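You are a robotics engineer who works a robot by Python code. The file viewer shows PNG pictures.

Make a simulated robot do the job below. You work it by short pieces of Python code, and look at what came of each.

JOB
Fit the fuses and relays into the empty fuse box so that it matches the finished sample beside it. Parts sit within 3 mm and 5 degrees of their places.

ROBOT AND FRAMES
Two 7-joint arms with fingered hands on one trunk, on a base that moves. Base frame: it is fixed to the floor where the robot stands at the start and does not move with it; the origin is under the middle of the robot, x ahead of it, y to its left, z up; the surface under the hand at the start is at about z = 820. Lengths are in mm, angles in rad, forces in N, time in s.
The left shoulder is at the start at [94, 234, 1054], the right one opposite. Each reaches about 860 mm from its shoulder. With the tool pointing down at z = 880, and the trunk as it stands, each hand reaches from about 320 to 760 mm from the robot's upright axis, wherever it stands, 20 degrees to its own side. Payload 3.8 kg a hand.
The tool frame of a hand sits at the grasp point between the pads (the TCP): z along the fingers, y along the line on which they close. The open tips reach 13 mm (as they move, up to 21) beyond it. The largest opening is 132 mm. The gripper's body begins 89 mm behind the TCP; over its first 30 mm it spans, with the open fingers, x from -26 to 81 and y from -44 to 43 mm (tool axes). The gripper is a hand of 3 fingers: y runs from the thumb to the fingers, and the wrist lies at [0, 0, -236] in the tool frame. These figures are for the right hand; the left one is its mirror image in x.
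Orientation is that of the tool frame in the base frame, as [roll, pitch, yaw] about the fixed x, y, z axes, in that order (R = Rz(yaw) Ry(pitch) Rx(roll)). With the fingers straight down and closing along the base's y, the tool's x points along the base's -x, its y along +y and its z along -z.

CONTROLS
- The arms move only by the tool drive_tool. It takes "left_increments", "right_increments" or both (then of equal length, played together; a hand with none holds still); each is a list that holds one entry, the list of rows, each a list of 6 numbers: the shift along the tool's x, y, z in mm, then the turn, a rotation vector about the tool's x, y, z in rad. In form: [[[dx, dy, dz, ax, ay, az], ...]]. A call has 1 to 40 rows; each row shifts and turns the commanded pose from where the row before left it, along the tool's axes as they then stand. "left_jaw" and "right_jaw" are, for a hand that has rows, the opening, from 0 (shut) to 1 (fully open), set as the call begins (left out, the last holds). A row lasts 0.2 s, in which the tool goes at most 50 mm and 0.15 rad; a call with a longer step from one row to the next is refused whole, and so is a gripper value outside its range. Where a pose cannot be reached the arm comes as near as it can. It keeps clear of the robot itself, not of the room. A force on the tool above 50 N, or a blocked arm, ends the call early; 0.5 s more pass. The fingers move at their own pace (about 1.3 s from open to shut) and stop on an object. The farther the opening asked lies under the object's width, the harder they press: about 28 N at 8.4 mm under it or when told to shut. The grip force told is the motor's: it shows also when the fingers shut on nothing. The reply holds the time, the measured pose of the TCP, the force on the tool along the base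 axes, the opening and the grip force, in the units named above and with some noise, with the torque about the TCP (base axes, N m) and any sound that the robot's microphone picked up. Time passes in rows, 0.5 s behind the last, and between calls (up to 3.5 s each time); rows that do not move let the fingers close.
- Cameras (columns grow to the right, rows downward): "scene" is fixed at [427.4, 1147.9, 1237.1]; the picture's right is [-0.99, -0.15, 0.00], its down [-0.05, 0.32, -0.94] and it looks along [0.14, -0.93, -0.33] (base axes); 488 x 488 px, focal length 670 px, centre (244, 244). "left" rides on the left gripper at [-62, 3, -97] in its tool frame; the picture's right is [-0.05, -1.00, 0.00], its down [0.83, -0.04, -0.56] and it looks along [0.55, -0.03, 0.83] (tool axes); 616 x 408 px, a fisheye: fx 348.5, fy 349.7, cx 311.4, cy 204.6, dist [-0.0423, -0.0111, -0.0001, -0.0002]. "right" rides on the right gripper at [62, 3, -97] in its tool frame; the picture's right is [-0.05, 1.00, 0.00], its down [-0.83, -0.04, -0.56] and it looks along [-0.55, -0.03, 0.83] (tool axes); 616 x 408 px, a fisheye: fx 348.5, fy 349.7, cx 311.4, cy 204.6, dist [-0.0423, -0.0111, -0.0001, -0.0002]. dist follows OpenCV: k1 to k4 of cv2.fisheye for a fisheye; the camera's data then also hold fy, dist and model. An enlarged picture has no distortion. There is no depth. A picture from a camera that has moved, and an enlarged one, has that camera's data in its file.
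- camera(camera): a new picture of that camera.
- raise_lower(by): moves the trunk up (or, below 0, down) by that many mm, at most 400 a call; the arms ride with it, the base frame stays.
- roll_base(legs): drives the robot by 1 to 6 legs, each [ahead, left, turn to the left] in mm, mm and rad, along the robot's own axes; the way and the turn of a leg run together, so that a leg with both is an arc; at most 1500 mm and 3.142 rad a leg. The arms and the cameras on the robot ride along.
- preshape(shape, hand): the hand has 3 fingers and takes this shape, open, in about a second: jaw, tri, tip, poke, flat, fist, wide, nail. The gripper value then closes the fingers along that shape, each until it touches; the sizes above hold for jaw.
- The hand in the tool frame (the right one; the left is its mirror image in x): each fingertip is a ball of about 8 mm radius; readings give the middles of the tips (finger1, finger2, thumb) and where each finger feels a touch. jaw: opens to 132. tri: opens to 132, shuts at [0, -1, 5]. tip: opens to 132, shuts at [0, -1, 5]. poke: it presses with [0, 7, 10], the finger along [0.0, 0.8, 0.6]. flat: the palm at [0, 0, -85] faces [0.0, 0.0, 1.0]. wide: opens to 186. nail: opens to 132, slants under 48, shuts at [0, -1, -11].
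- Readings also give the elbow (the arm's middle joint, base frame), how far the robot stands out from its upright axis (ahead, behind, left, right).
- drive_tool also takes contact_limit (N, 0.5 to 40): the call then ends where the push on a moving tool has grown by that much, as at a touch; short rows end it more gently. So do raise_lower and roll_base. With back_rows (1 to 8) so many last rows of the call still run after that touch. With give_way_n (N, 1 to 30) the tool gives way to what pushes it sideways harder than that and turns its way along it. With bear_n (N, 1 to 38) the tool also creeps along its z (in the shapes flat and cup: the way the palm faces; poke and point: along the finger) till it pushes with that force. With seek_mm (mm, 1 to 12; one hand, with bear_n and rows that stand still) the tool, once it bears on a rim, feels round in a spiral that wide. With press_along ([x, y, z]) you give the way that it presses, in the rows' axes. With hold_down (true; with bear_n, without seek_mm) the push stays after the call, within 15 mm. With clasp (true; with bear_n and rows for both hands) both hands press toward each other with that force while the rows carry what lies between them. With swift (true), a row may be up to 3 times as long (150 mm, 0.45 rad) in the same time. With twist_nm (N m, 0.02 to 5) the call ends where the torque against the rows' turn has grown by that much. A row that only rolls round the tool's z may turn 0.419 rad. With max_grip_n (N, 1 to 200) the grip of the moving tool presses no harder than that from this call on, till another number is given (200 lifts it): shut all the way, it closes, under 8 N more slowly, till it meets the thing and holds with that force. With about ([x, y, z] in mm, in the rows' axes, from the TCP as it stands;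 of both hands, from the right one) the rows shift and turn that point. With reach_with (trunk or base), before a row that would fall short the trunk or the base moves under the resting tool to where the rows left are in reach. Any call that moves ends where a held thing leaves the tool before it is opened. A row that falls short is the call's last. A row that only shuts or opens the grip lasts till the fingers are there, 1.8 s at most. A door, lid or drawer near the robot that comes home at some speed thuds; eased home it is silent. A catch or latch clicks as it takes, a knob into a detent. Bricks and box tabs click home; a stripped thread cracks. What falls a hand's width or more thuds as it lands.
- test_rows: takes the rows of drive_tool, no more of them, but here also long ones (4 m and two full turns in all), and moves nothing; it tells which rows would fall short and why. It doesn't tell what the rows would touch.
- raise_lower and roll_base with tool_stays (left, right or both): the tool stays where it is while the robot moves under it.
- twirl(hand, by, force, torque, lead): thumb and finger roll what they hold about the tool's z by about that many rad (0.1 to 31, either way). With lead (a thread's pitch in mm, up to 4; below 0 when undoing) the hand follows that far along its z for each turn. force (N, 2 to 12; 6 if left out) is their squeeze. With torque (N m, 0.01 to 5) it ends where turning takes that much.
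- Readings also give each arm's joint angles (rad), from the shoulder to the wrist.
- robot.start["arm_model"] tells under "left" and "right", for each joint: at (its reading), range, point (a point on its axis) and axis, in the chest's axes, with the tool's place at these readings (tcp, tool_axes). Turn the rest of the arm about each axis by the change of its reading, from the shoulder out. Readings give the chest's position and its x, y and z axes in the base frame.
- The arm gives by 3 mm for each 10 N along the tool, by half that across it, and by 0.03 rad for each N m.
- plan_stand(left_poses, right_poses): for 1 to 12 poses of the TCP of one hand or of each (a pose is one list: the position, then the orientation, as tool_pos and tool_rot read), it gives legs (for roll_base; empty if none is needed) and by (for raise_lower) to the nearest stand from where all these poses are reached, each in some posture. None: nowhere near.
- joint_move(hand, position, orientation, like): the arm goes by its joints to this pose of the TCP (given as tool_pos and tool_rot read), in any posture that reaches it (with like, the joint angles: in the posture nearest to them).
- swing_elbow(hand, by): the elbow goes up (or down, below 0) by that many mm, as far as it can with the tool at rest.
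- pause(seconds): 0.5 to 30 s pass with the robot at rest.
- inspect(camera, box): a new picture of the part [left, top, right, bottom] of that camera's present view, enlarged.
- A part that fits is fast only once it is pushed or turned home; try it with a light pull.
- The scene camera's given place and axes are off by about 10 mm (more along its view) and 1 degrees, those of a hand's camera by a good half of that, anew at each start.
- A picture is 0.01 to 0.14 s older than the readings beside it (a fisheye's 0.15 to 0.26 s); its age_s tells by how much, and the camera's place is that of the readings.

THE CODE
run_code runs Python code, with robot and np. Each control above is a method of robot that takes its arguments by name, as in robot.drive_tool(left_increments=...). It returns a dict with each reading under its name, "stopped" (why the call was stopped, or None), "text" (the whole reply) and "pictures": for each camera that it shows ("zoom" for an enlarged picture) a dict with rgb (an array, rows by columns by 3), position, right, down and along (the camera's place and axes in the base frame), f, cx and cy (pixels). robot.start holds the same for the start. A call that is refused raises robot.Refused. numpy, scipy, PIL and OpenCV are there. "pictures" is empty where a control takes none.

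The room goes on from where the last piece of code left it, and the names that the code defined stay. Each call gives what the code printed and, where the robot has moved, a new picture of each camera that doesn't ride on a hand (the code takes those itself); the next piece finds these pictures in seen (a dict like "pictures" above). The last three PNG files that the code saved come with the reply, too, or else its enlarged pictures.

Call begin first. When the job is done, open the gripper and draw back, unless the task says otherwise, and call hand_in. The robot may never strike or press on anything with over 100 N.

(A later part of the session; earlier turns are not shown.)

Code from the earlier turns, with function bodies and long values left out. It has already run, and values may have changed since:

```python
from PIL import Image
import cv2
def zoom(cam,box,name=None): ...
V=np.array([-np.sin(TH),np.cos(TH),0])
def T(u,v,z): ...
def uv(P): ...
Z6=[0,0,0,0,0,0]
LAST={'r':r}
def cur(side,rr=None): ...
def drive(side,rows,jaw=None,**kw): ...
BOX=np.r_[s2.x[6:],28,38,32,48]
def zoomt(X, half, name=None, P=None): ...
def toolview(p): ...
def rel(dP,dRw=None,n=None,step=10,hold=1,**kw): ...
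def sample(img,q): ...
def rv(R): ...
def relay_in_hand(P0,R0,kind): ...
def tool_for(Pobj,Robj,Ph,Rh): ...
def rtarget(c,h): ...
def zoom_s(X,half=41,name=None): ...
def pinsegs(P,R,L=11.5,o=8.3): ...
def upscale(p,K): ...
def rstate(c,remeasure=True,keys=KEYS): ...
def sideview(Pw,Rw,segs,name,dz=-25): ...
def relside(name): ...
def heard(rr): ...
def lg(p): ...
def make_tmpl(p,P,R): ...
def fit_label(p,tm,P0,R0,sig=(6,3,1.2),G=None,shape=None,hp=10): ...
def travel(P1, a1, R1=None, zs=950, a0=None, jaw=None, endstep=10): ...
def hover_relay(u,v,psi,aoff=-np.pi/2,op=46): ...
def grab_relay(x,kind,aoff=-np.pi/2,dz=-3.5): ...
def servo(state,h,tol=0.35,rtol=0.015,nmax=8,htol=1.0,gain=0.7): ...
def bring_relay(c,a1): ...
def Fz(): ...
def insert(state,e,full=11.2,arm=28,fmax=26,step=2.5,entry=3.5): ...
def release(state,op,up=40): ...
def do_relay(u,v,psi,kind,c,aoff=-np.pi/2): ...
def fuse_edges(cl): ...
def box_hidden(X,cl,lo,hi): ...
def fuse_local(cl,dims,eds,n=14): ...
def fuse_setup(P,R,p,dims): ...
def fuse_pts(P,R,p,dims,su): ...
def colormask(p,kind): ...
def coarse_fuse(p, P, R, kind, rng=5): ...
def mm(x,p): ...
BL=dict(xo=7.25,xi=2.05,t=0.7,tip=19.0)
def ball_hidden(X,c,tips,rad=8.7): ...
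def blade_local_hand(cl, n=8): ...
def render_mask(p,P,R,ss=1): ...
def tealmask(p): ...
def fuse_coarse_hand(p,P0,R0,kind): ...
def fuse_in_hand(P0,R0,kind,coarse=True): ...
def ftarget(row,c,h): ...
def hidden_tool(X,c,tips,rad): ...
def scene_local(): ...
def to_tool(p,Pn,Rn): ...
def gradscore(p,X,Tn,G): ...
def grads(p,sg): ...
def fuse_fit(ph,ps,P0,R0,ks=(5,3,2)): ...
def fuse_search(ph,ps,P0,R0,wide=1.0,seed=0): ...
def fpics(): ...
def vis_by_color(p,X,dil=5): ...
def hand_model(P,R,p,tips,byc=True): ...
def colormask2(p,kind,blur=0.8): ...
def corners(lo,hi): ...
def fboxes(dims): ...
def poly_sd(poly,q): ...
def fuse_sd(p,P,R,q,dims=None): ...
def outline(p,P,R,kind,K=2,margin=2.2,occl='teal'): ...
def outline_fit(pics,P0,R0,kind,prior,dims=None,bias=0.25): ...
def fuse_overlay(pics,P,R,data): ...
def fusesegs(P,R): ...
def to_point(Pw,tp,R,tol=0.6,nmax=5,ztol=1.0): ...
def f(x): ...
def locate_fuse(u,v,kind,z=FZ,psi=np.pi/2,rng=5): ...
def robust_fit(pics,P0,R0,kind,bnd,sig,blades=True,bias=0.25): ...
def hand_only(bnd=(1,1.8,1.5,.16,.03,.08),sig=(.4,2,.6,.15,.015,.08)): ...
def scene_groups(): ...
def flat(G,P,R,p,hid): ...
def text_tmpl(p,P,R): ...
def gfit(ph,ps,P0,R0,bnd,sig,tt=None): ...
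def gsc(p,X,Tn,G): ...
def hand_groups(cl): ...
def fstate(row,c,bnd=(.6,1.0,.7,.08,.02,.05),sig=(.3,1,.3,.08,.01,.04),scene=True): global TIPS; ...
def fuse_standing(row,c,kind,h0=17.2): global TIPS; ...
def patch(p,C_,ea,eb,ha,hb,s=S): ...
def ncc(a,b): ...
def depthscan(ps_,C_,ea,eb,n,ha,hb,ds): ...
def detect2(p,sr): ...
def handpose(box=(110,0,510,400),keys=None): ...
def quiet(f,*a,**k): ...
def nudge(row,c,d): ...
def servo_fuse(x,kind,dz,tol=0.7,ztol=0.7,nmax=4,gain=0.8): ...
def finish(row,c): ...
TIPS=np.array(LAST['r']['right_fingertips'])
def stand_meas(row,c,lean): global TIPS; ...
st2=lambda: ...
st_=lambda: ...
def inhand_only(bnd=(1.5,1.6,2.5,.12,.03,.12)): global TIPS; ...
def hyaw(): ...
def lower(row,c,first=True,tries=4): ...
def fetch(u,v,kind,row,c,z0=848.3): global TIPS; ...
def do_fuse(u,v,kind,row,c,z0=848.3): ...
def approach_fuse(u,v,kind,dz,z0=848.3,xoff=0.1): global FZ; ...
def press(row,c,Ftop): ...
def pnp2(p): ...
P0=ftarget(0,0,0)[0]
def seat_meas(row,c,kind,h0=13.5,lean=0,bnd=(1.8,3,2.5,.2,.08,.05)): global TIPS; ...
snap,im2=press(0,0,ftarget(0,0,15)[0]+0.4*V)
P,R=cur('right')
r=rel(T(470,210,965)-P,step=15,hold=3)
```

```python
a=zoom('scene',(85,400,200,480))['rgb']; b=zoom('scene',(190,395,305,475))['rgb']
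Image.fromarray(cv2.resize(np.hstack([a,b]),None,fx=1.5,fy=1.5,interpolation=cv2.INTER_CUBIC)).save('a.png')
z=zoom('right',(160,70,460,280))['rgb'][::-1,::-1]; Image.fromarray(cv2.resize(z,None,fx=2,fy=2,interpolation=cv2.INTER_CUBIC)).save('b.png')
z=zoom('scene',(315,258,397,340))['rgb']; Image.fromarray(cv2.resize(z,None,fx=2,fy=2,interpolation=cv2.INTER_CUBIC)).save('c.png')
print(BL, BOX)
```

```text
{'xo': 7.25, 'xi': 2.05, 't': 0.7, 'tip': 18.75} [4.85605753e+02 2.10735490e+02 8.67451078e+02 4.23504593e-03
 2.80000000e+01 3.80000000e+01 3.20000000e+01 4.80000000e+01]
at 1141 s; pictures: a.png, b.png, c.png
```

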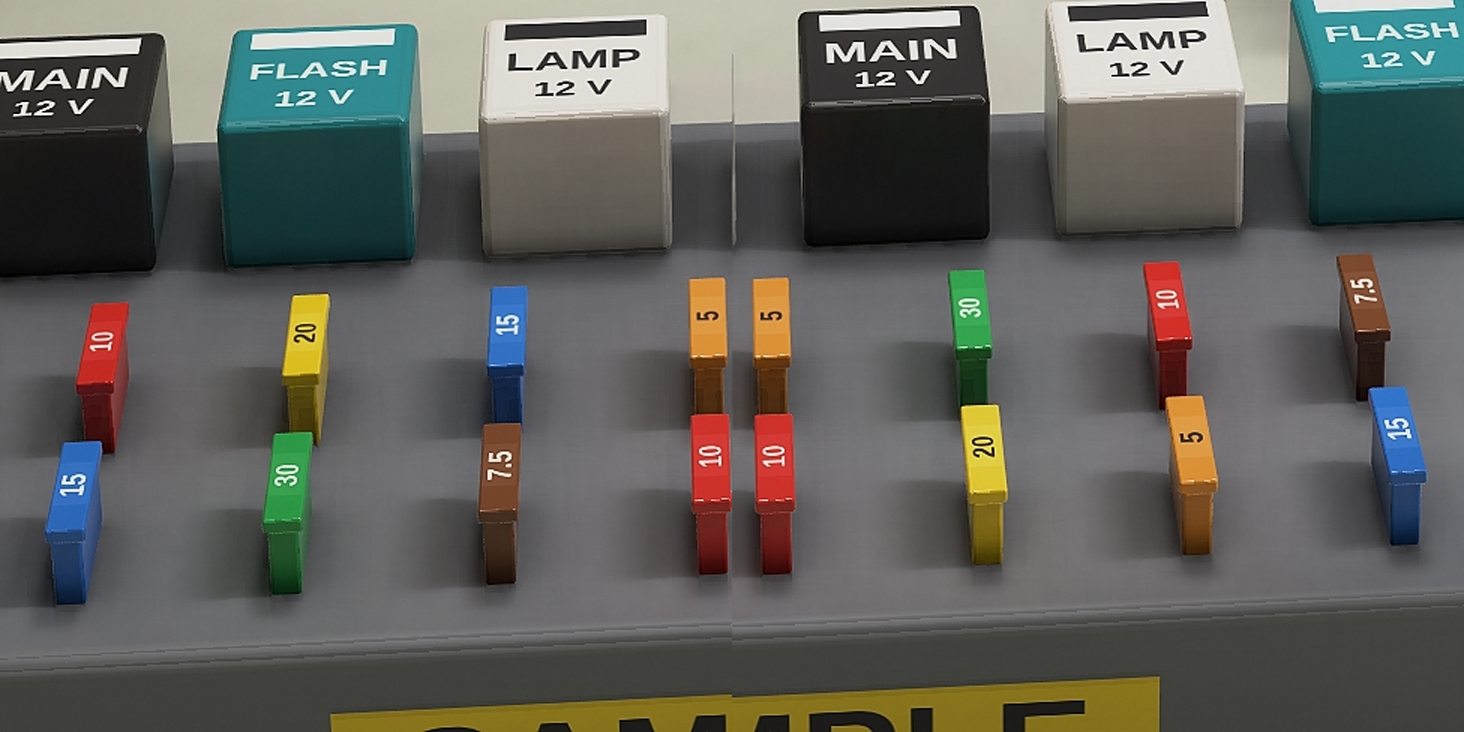

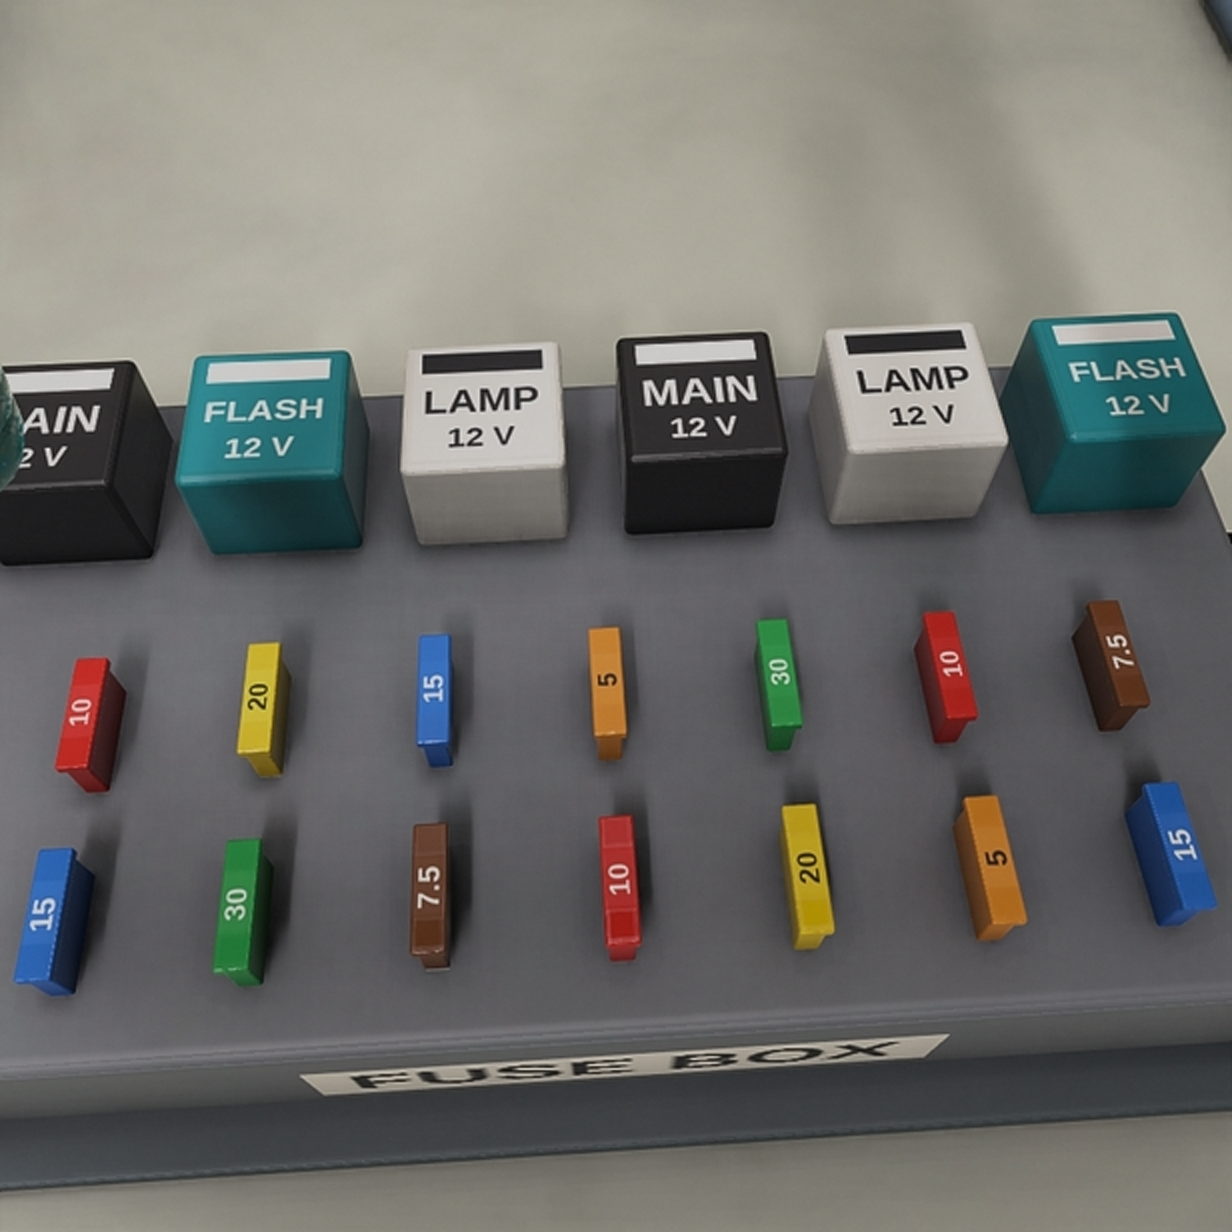

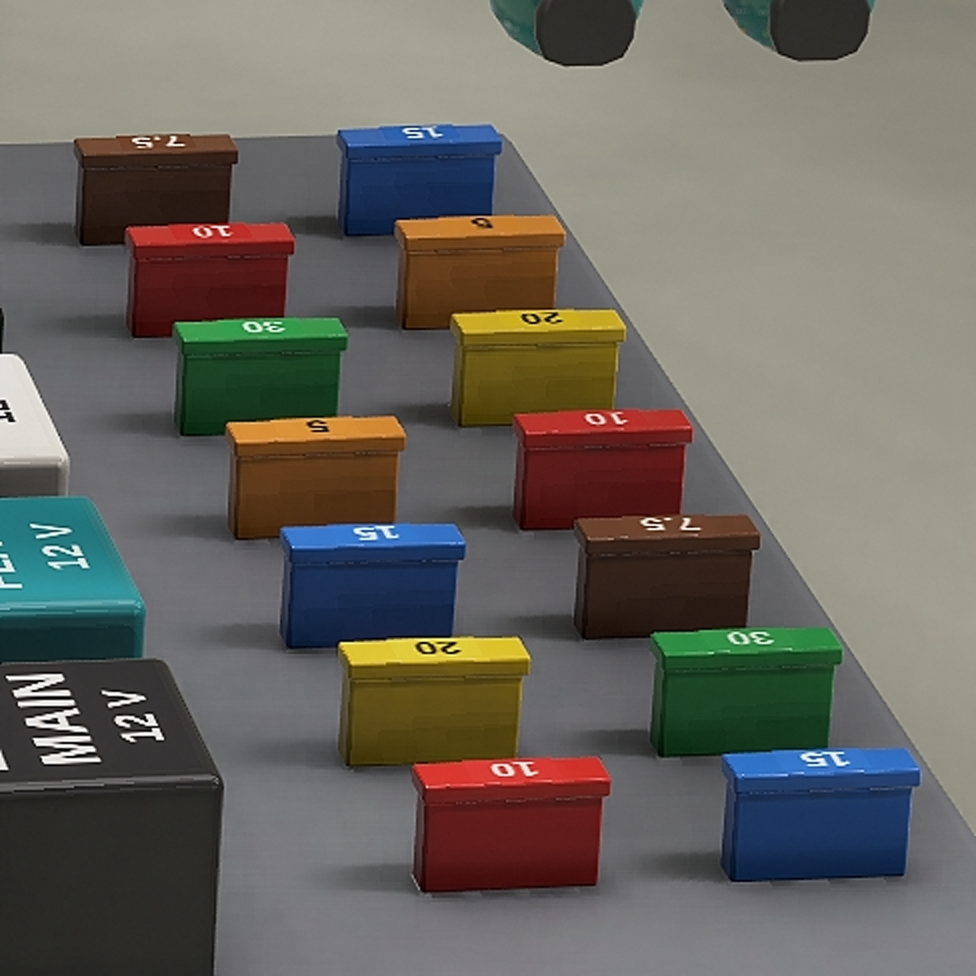

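```python
def meas_seated(row,c):
    global TIPS
    TIPS=np.array(LAST['r']['right_fingertips']); Pn,Rn,q=handpose(); Pw,Rw=ftarget(row,c,12.3)
    ph=toolview(zoomt(Pw-[0,0,3],46))
    P,R,s_,im=gfit(ph,None,Rn.T@(Pw-Pn),Rn.T@Rw,(1.5,2,1.0,.15,.06,.06),(1.5,2,.4,.15,.05,.06),None)
    top=Pn+Rn@P; t=uv(top-Pw); er=uv(rv(Rn@R@Rw.T))
    print((row,c),'top off',t.round(2),'rot deg',np.degrees(er).round(1),'score',round(s_,1),'n',q['n']); return t,er,im
MS={}; ims={0:[],1:[]}
for c in range(7):
    mid=(ftarget(0,c,0)[0]+ftarget(1,c,0)[0])/2
    P,R=cur('right'); r=rel(mid+[0,0,52]-P,step=14,hold=4)
    for row in (0,1):
        t,er,im=meas_seated(row,c); MS[row,c]=(t,er); ims[row].append(im[60:700,40:260])
Image.fromarray(np.vstack([np.hstack(ims[1][::-1]),np.hstack(ims[0][::-1])])).save('a.png')
```

```text
(0, 0) top off [-0.56  0.16 -0.08] rot deg [-0.   0.2 -0.1] score 6.9 n 7
(1, 0) top off [-0.14  0.03 -0.18] rot deg [ 0.3 -0.7 -0.1] score 6.3 n 7
(0, 1) top off [0.47 0.12 0.01] rot deg [-0.2 -0.5 -0.1] score 7.2 n 8
(1, 1) top off [-0.37  0.07 -0.02] rot deg [ 0.1  0.2 -0.2] score 6.2 n 8
(0, 2) top off [ 0.36 -0.05 -0.14] rot deg [-0.2 -0.8  0.2] score 6.5 n 10
(1, 2) top off [ 0.46 -0.1  -0.13] rot deg [ 0.  -0.6  0. ] score 6.2 n 10
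(0, 3) top off [ 0.17 -0.   -0.13] rot deg [-0.3  0.3  0.1] score 6.8 n 10
(1, 3) top off [ 0.13 -0.06 -0.16] rot deg [-0.2 -0.4 -0.1] score 6.9 n 10
(0, 4) top off [-0.11  0.07 -0.07] rot deg [-0.2  0.4  0.1] score 6.4 n 9
(1, 4) top off [ 0.17  0.1  -0.12] rot deg [-0.2 -0.8 -0.2] score 7.4 n 9
(0, 5) top off [-0.33  0.01 -0.14] rot deg [-0.2 -0.3  0.1] score 7.0 n 8
(1, 5) top off [-0.13  0.02 -0.22] rot deg [-0.3 -0.8 -0. ] score 6.9 n 8
(0, 6) top off [ 0.17  0.03 -0.01] rot deg [-0.2  0.6  0.2] score 6.6 n 6
(1, 6) top off [ 0.41  0.   -0.08] rot deg [-0.3 -0.3 -0.1] score 6.6 n 6
at 1152 s; pictures: scene, a.png
```

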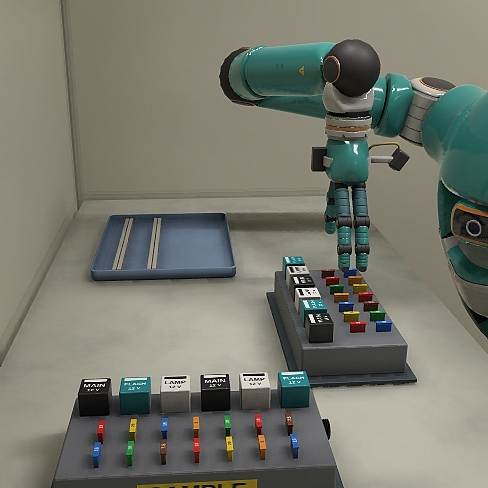

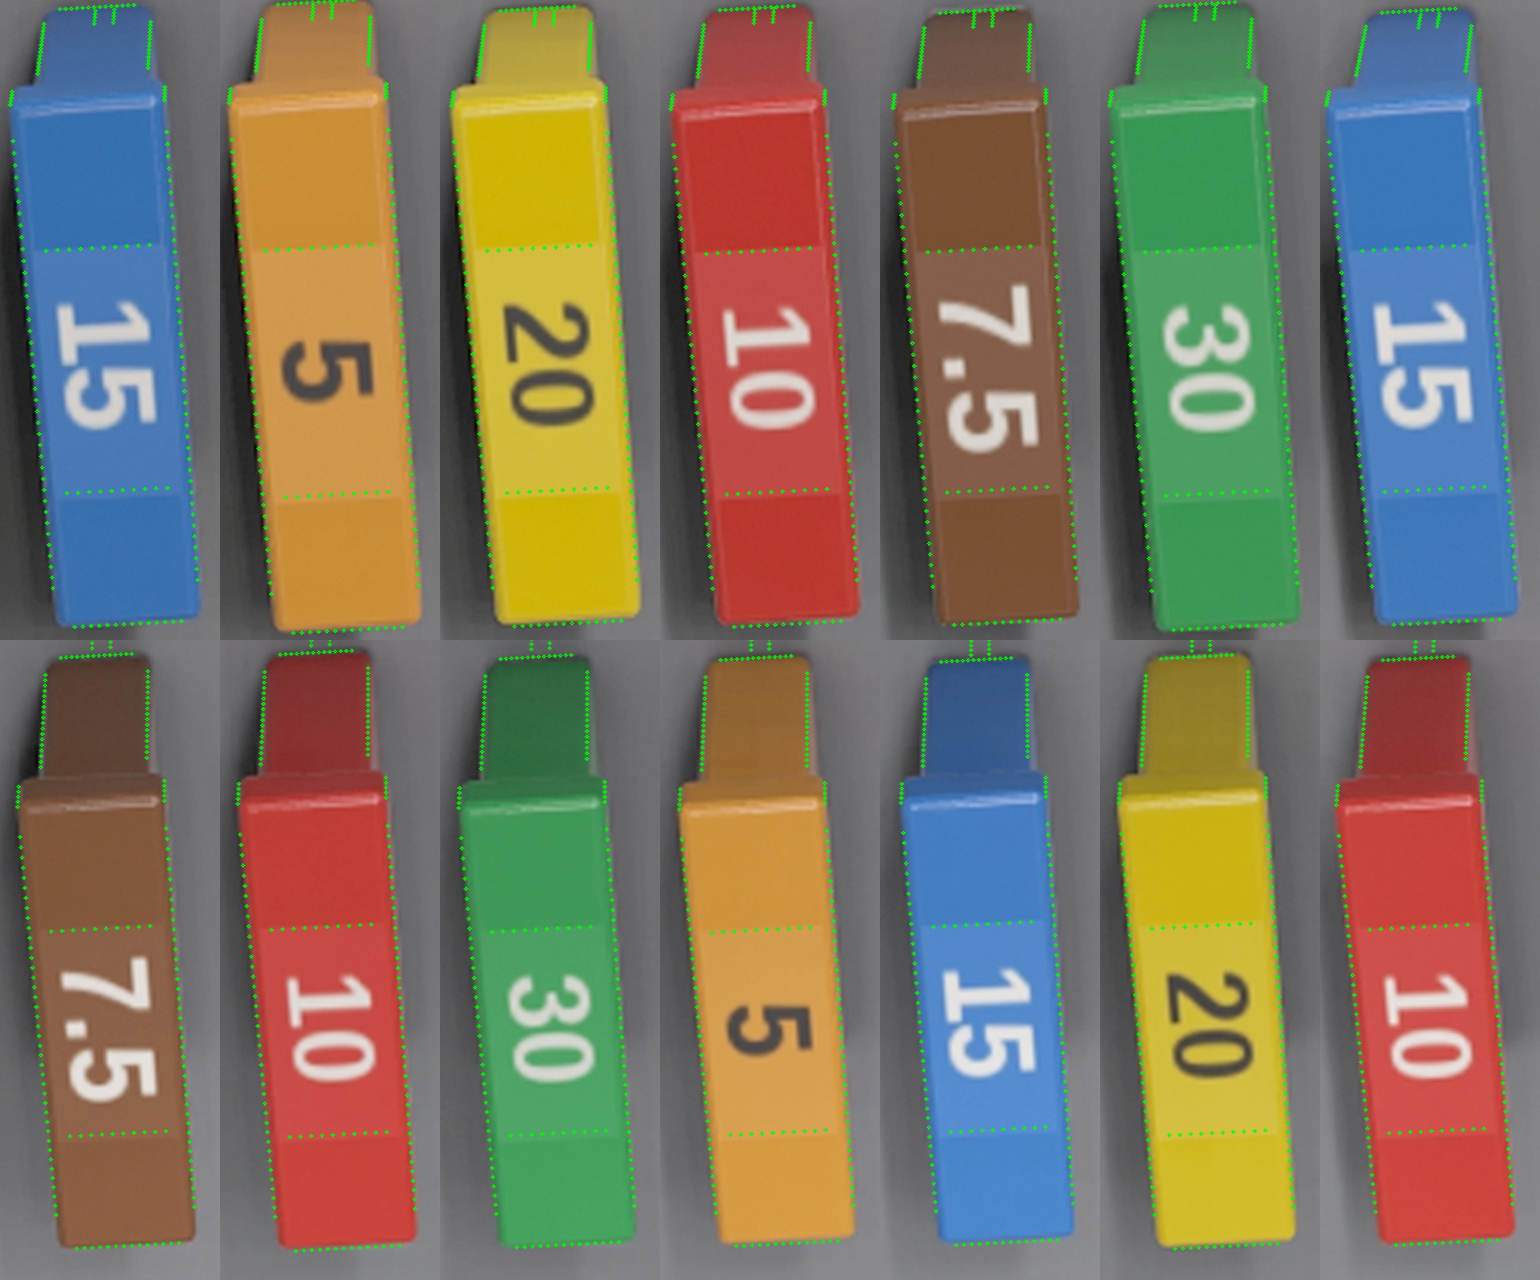

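```python
r=rel([0,0,70],step=18,hold=0)
P,R=cur('right'); r=rel(T(480,20,1030)-P,step=22,hold=3); print(heard(r),Fz(),r['right_grip_width'],r['stopped'])
now=robot.camera(camera='scene')['pictures']['scene']['rgb']; st=robot.start['pictures']['scene']['rgb']
Image.fromarray(cv2.resize(np.hstack([st,now]),None,fx=1.6,fy=1.6,interpolation=cv2.INTER_CUBIC)).save('a.png')
z=zoom('scene',(262,250,358,346))['rgb']; Image.fromarray(cv2.resize(z,None,fx=2,fy=2,interpolation=cv2.INTER_CUBIC)).save('b.png')
print(uv(cur('left')[0]).round(0), r['left_grip_width'])
```

```text
[] [-0.04 -0.11  0.31] 131.0 None
[ 370.  591. 1031.] 131.4
at 1155 s; pictures: scene, a.png, b.png
```

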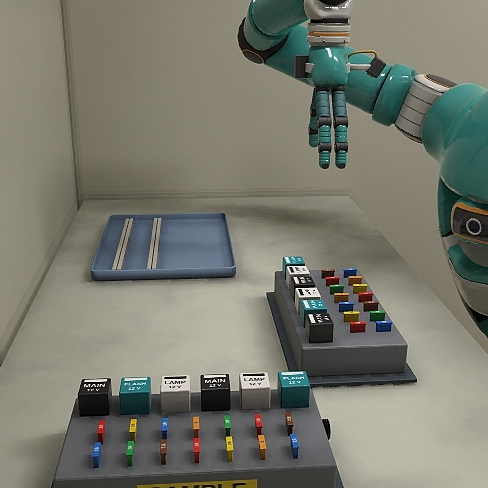

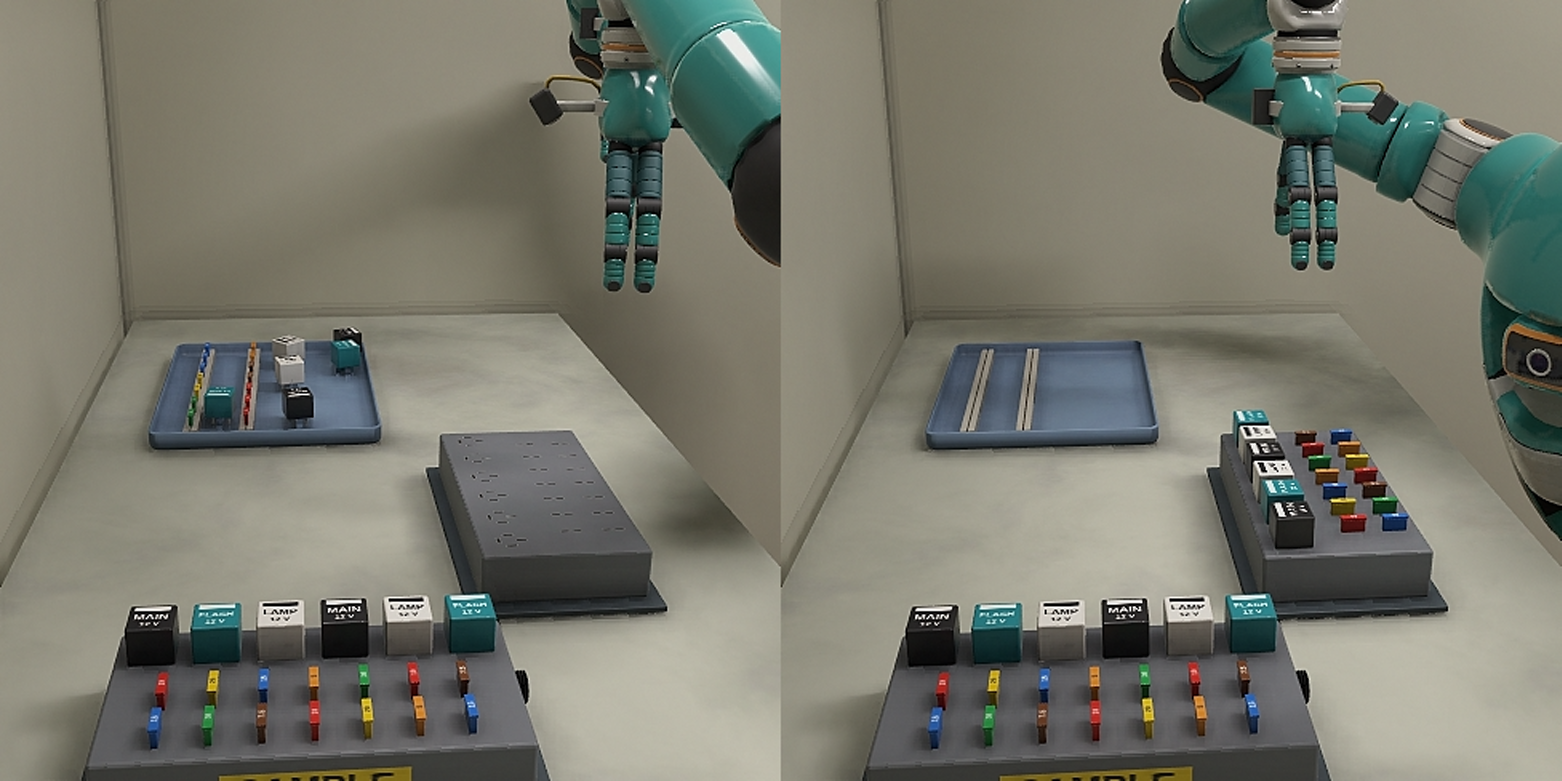

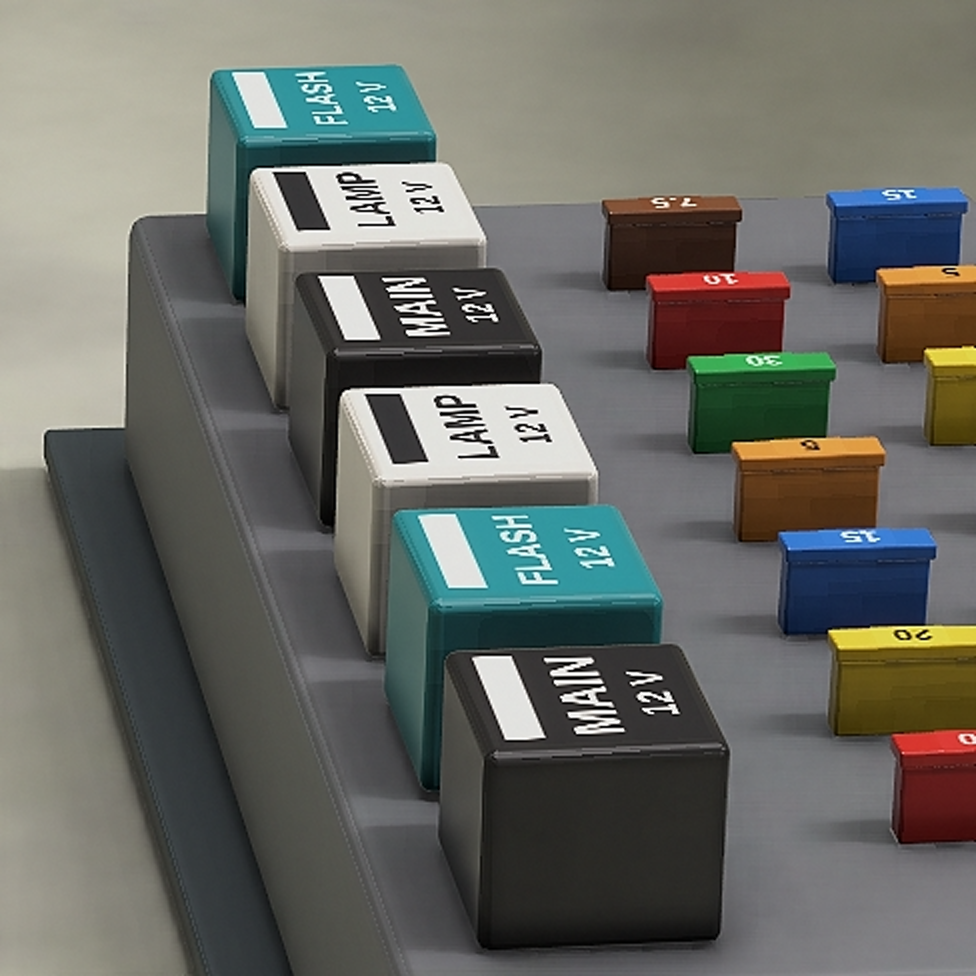

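Request:
hand_in()

```text
Handed in.
```

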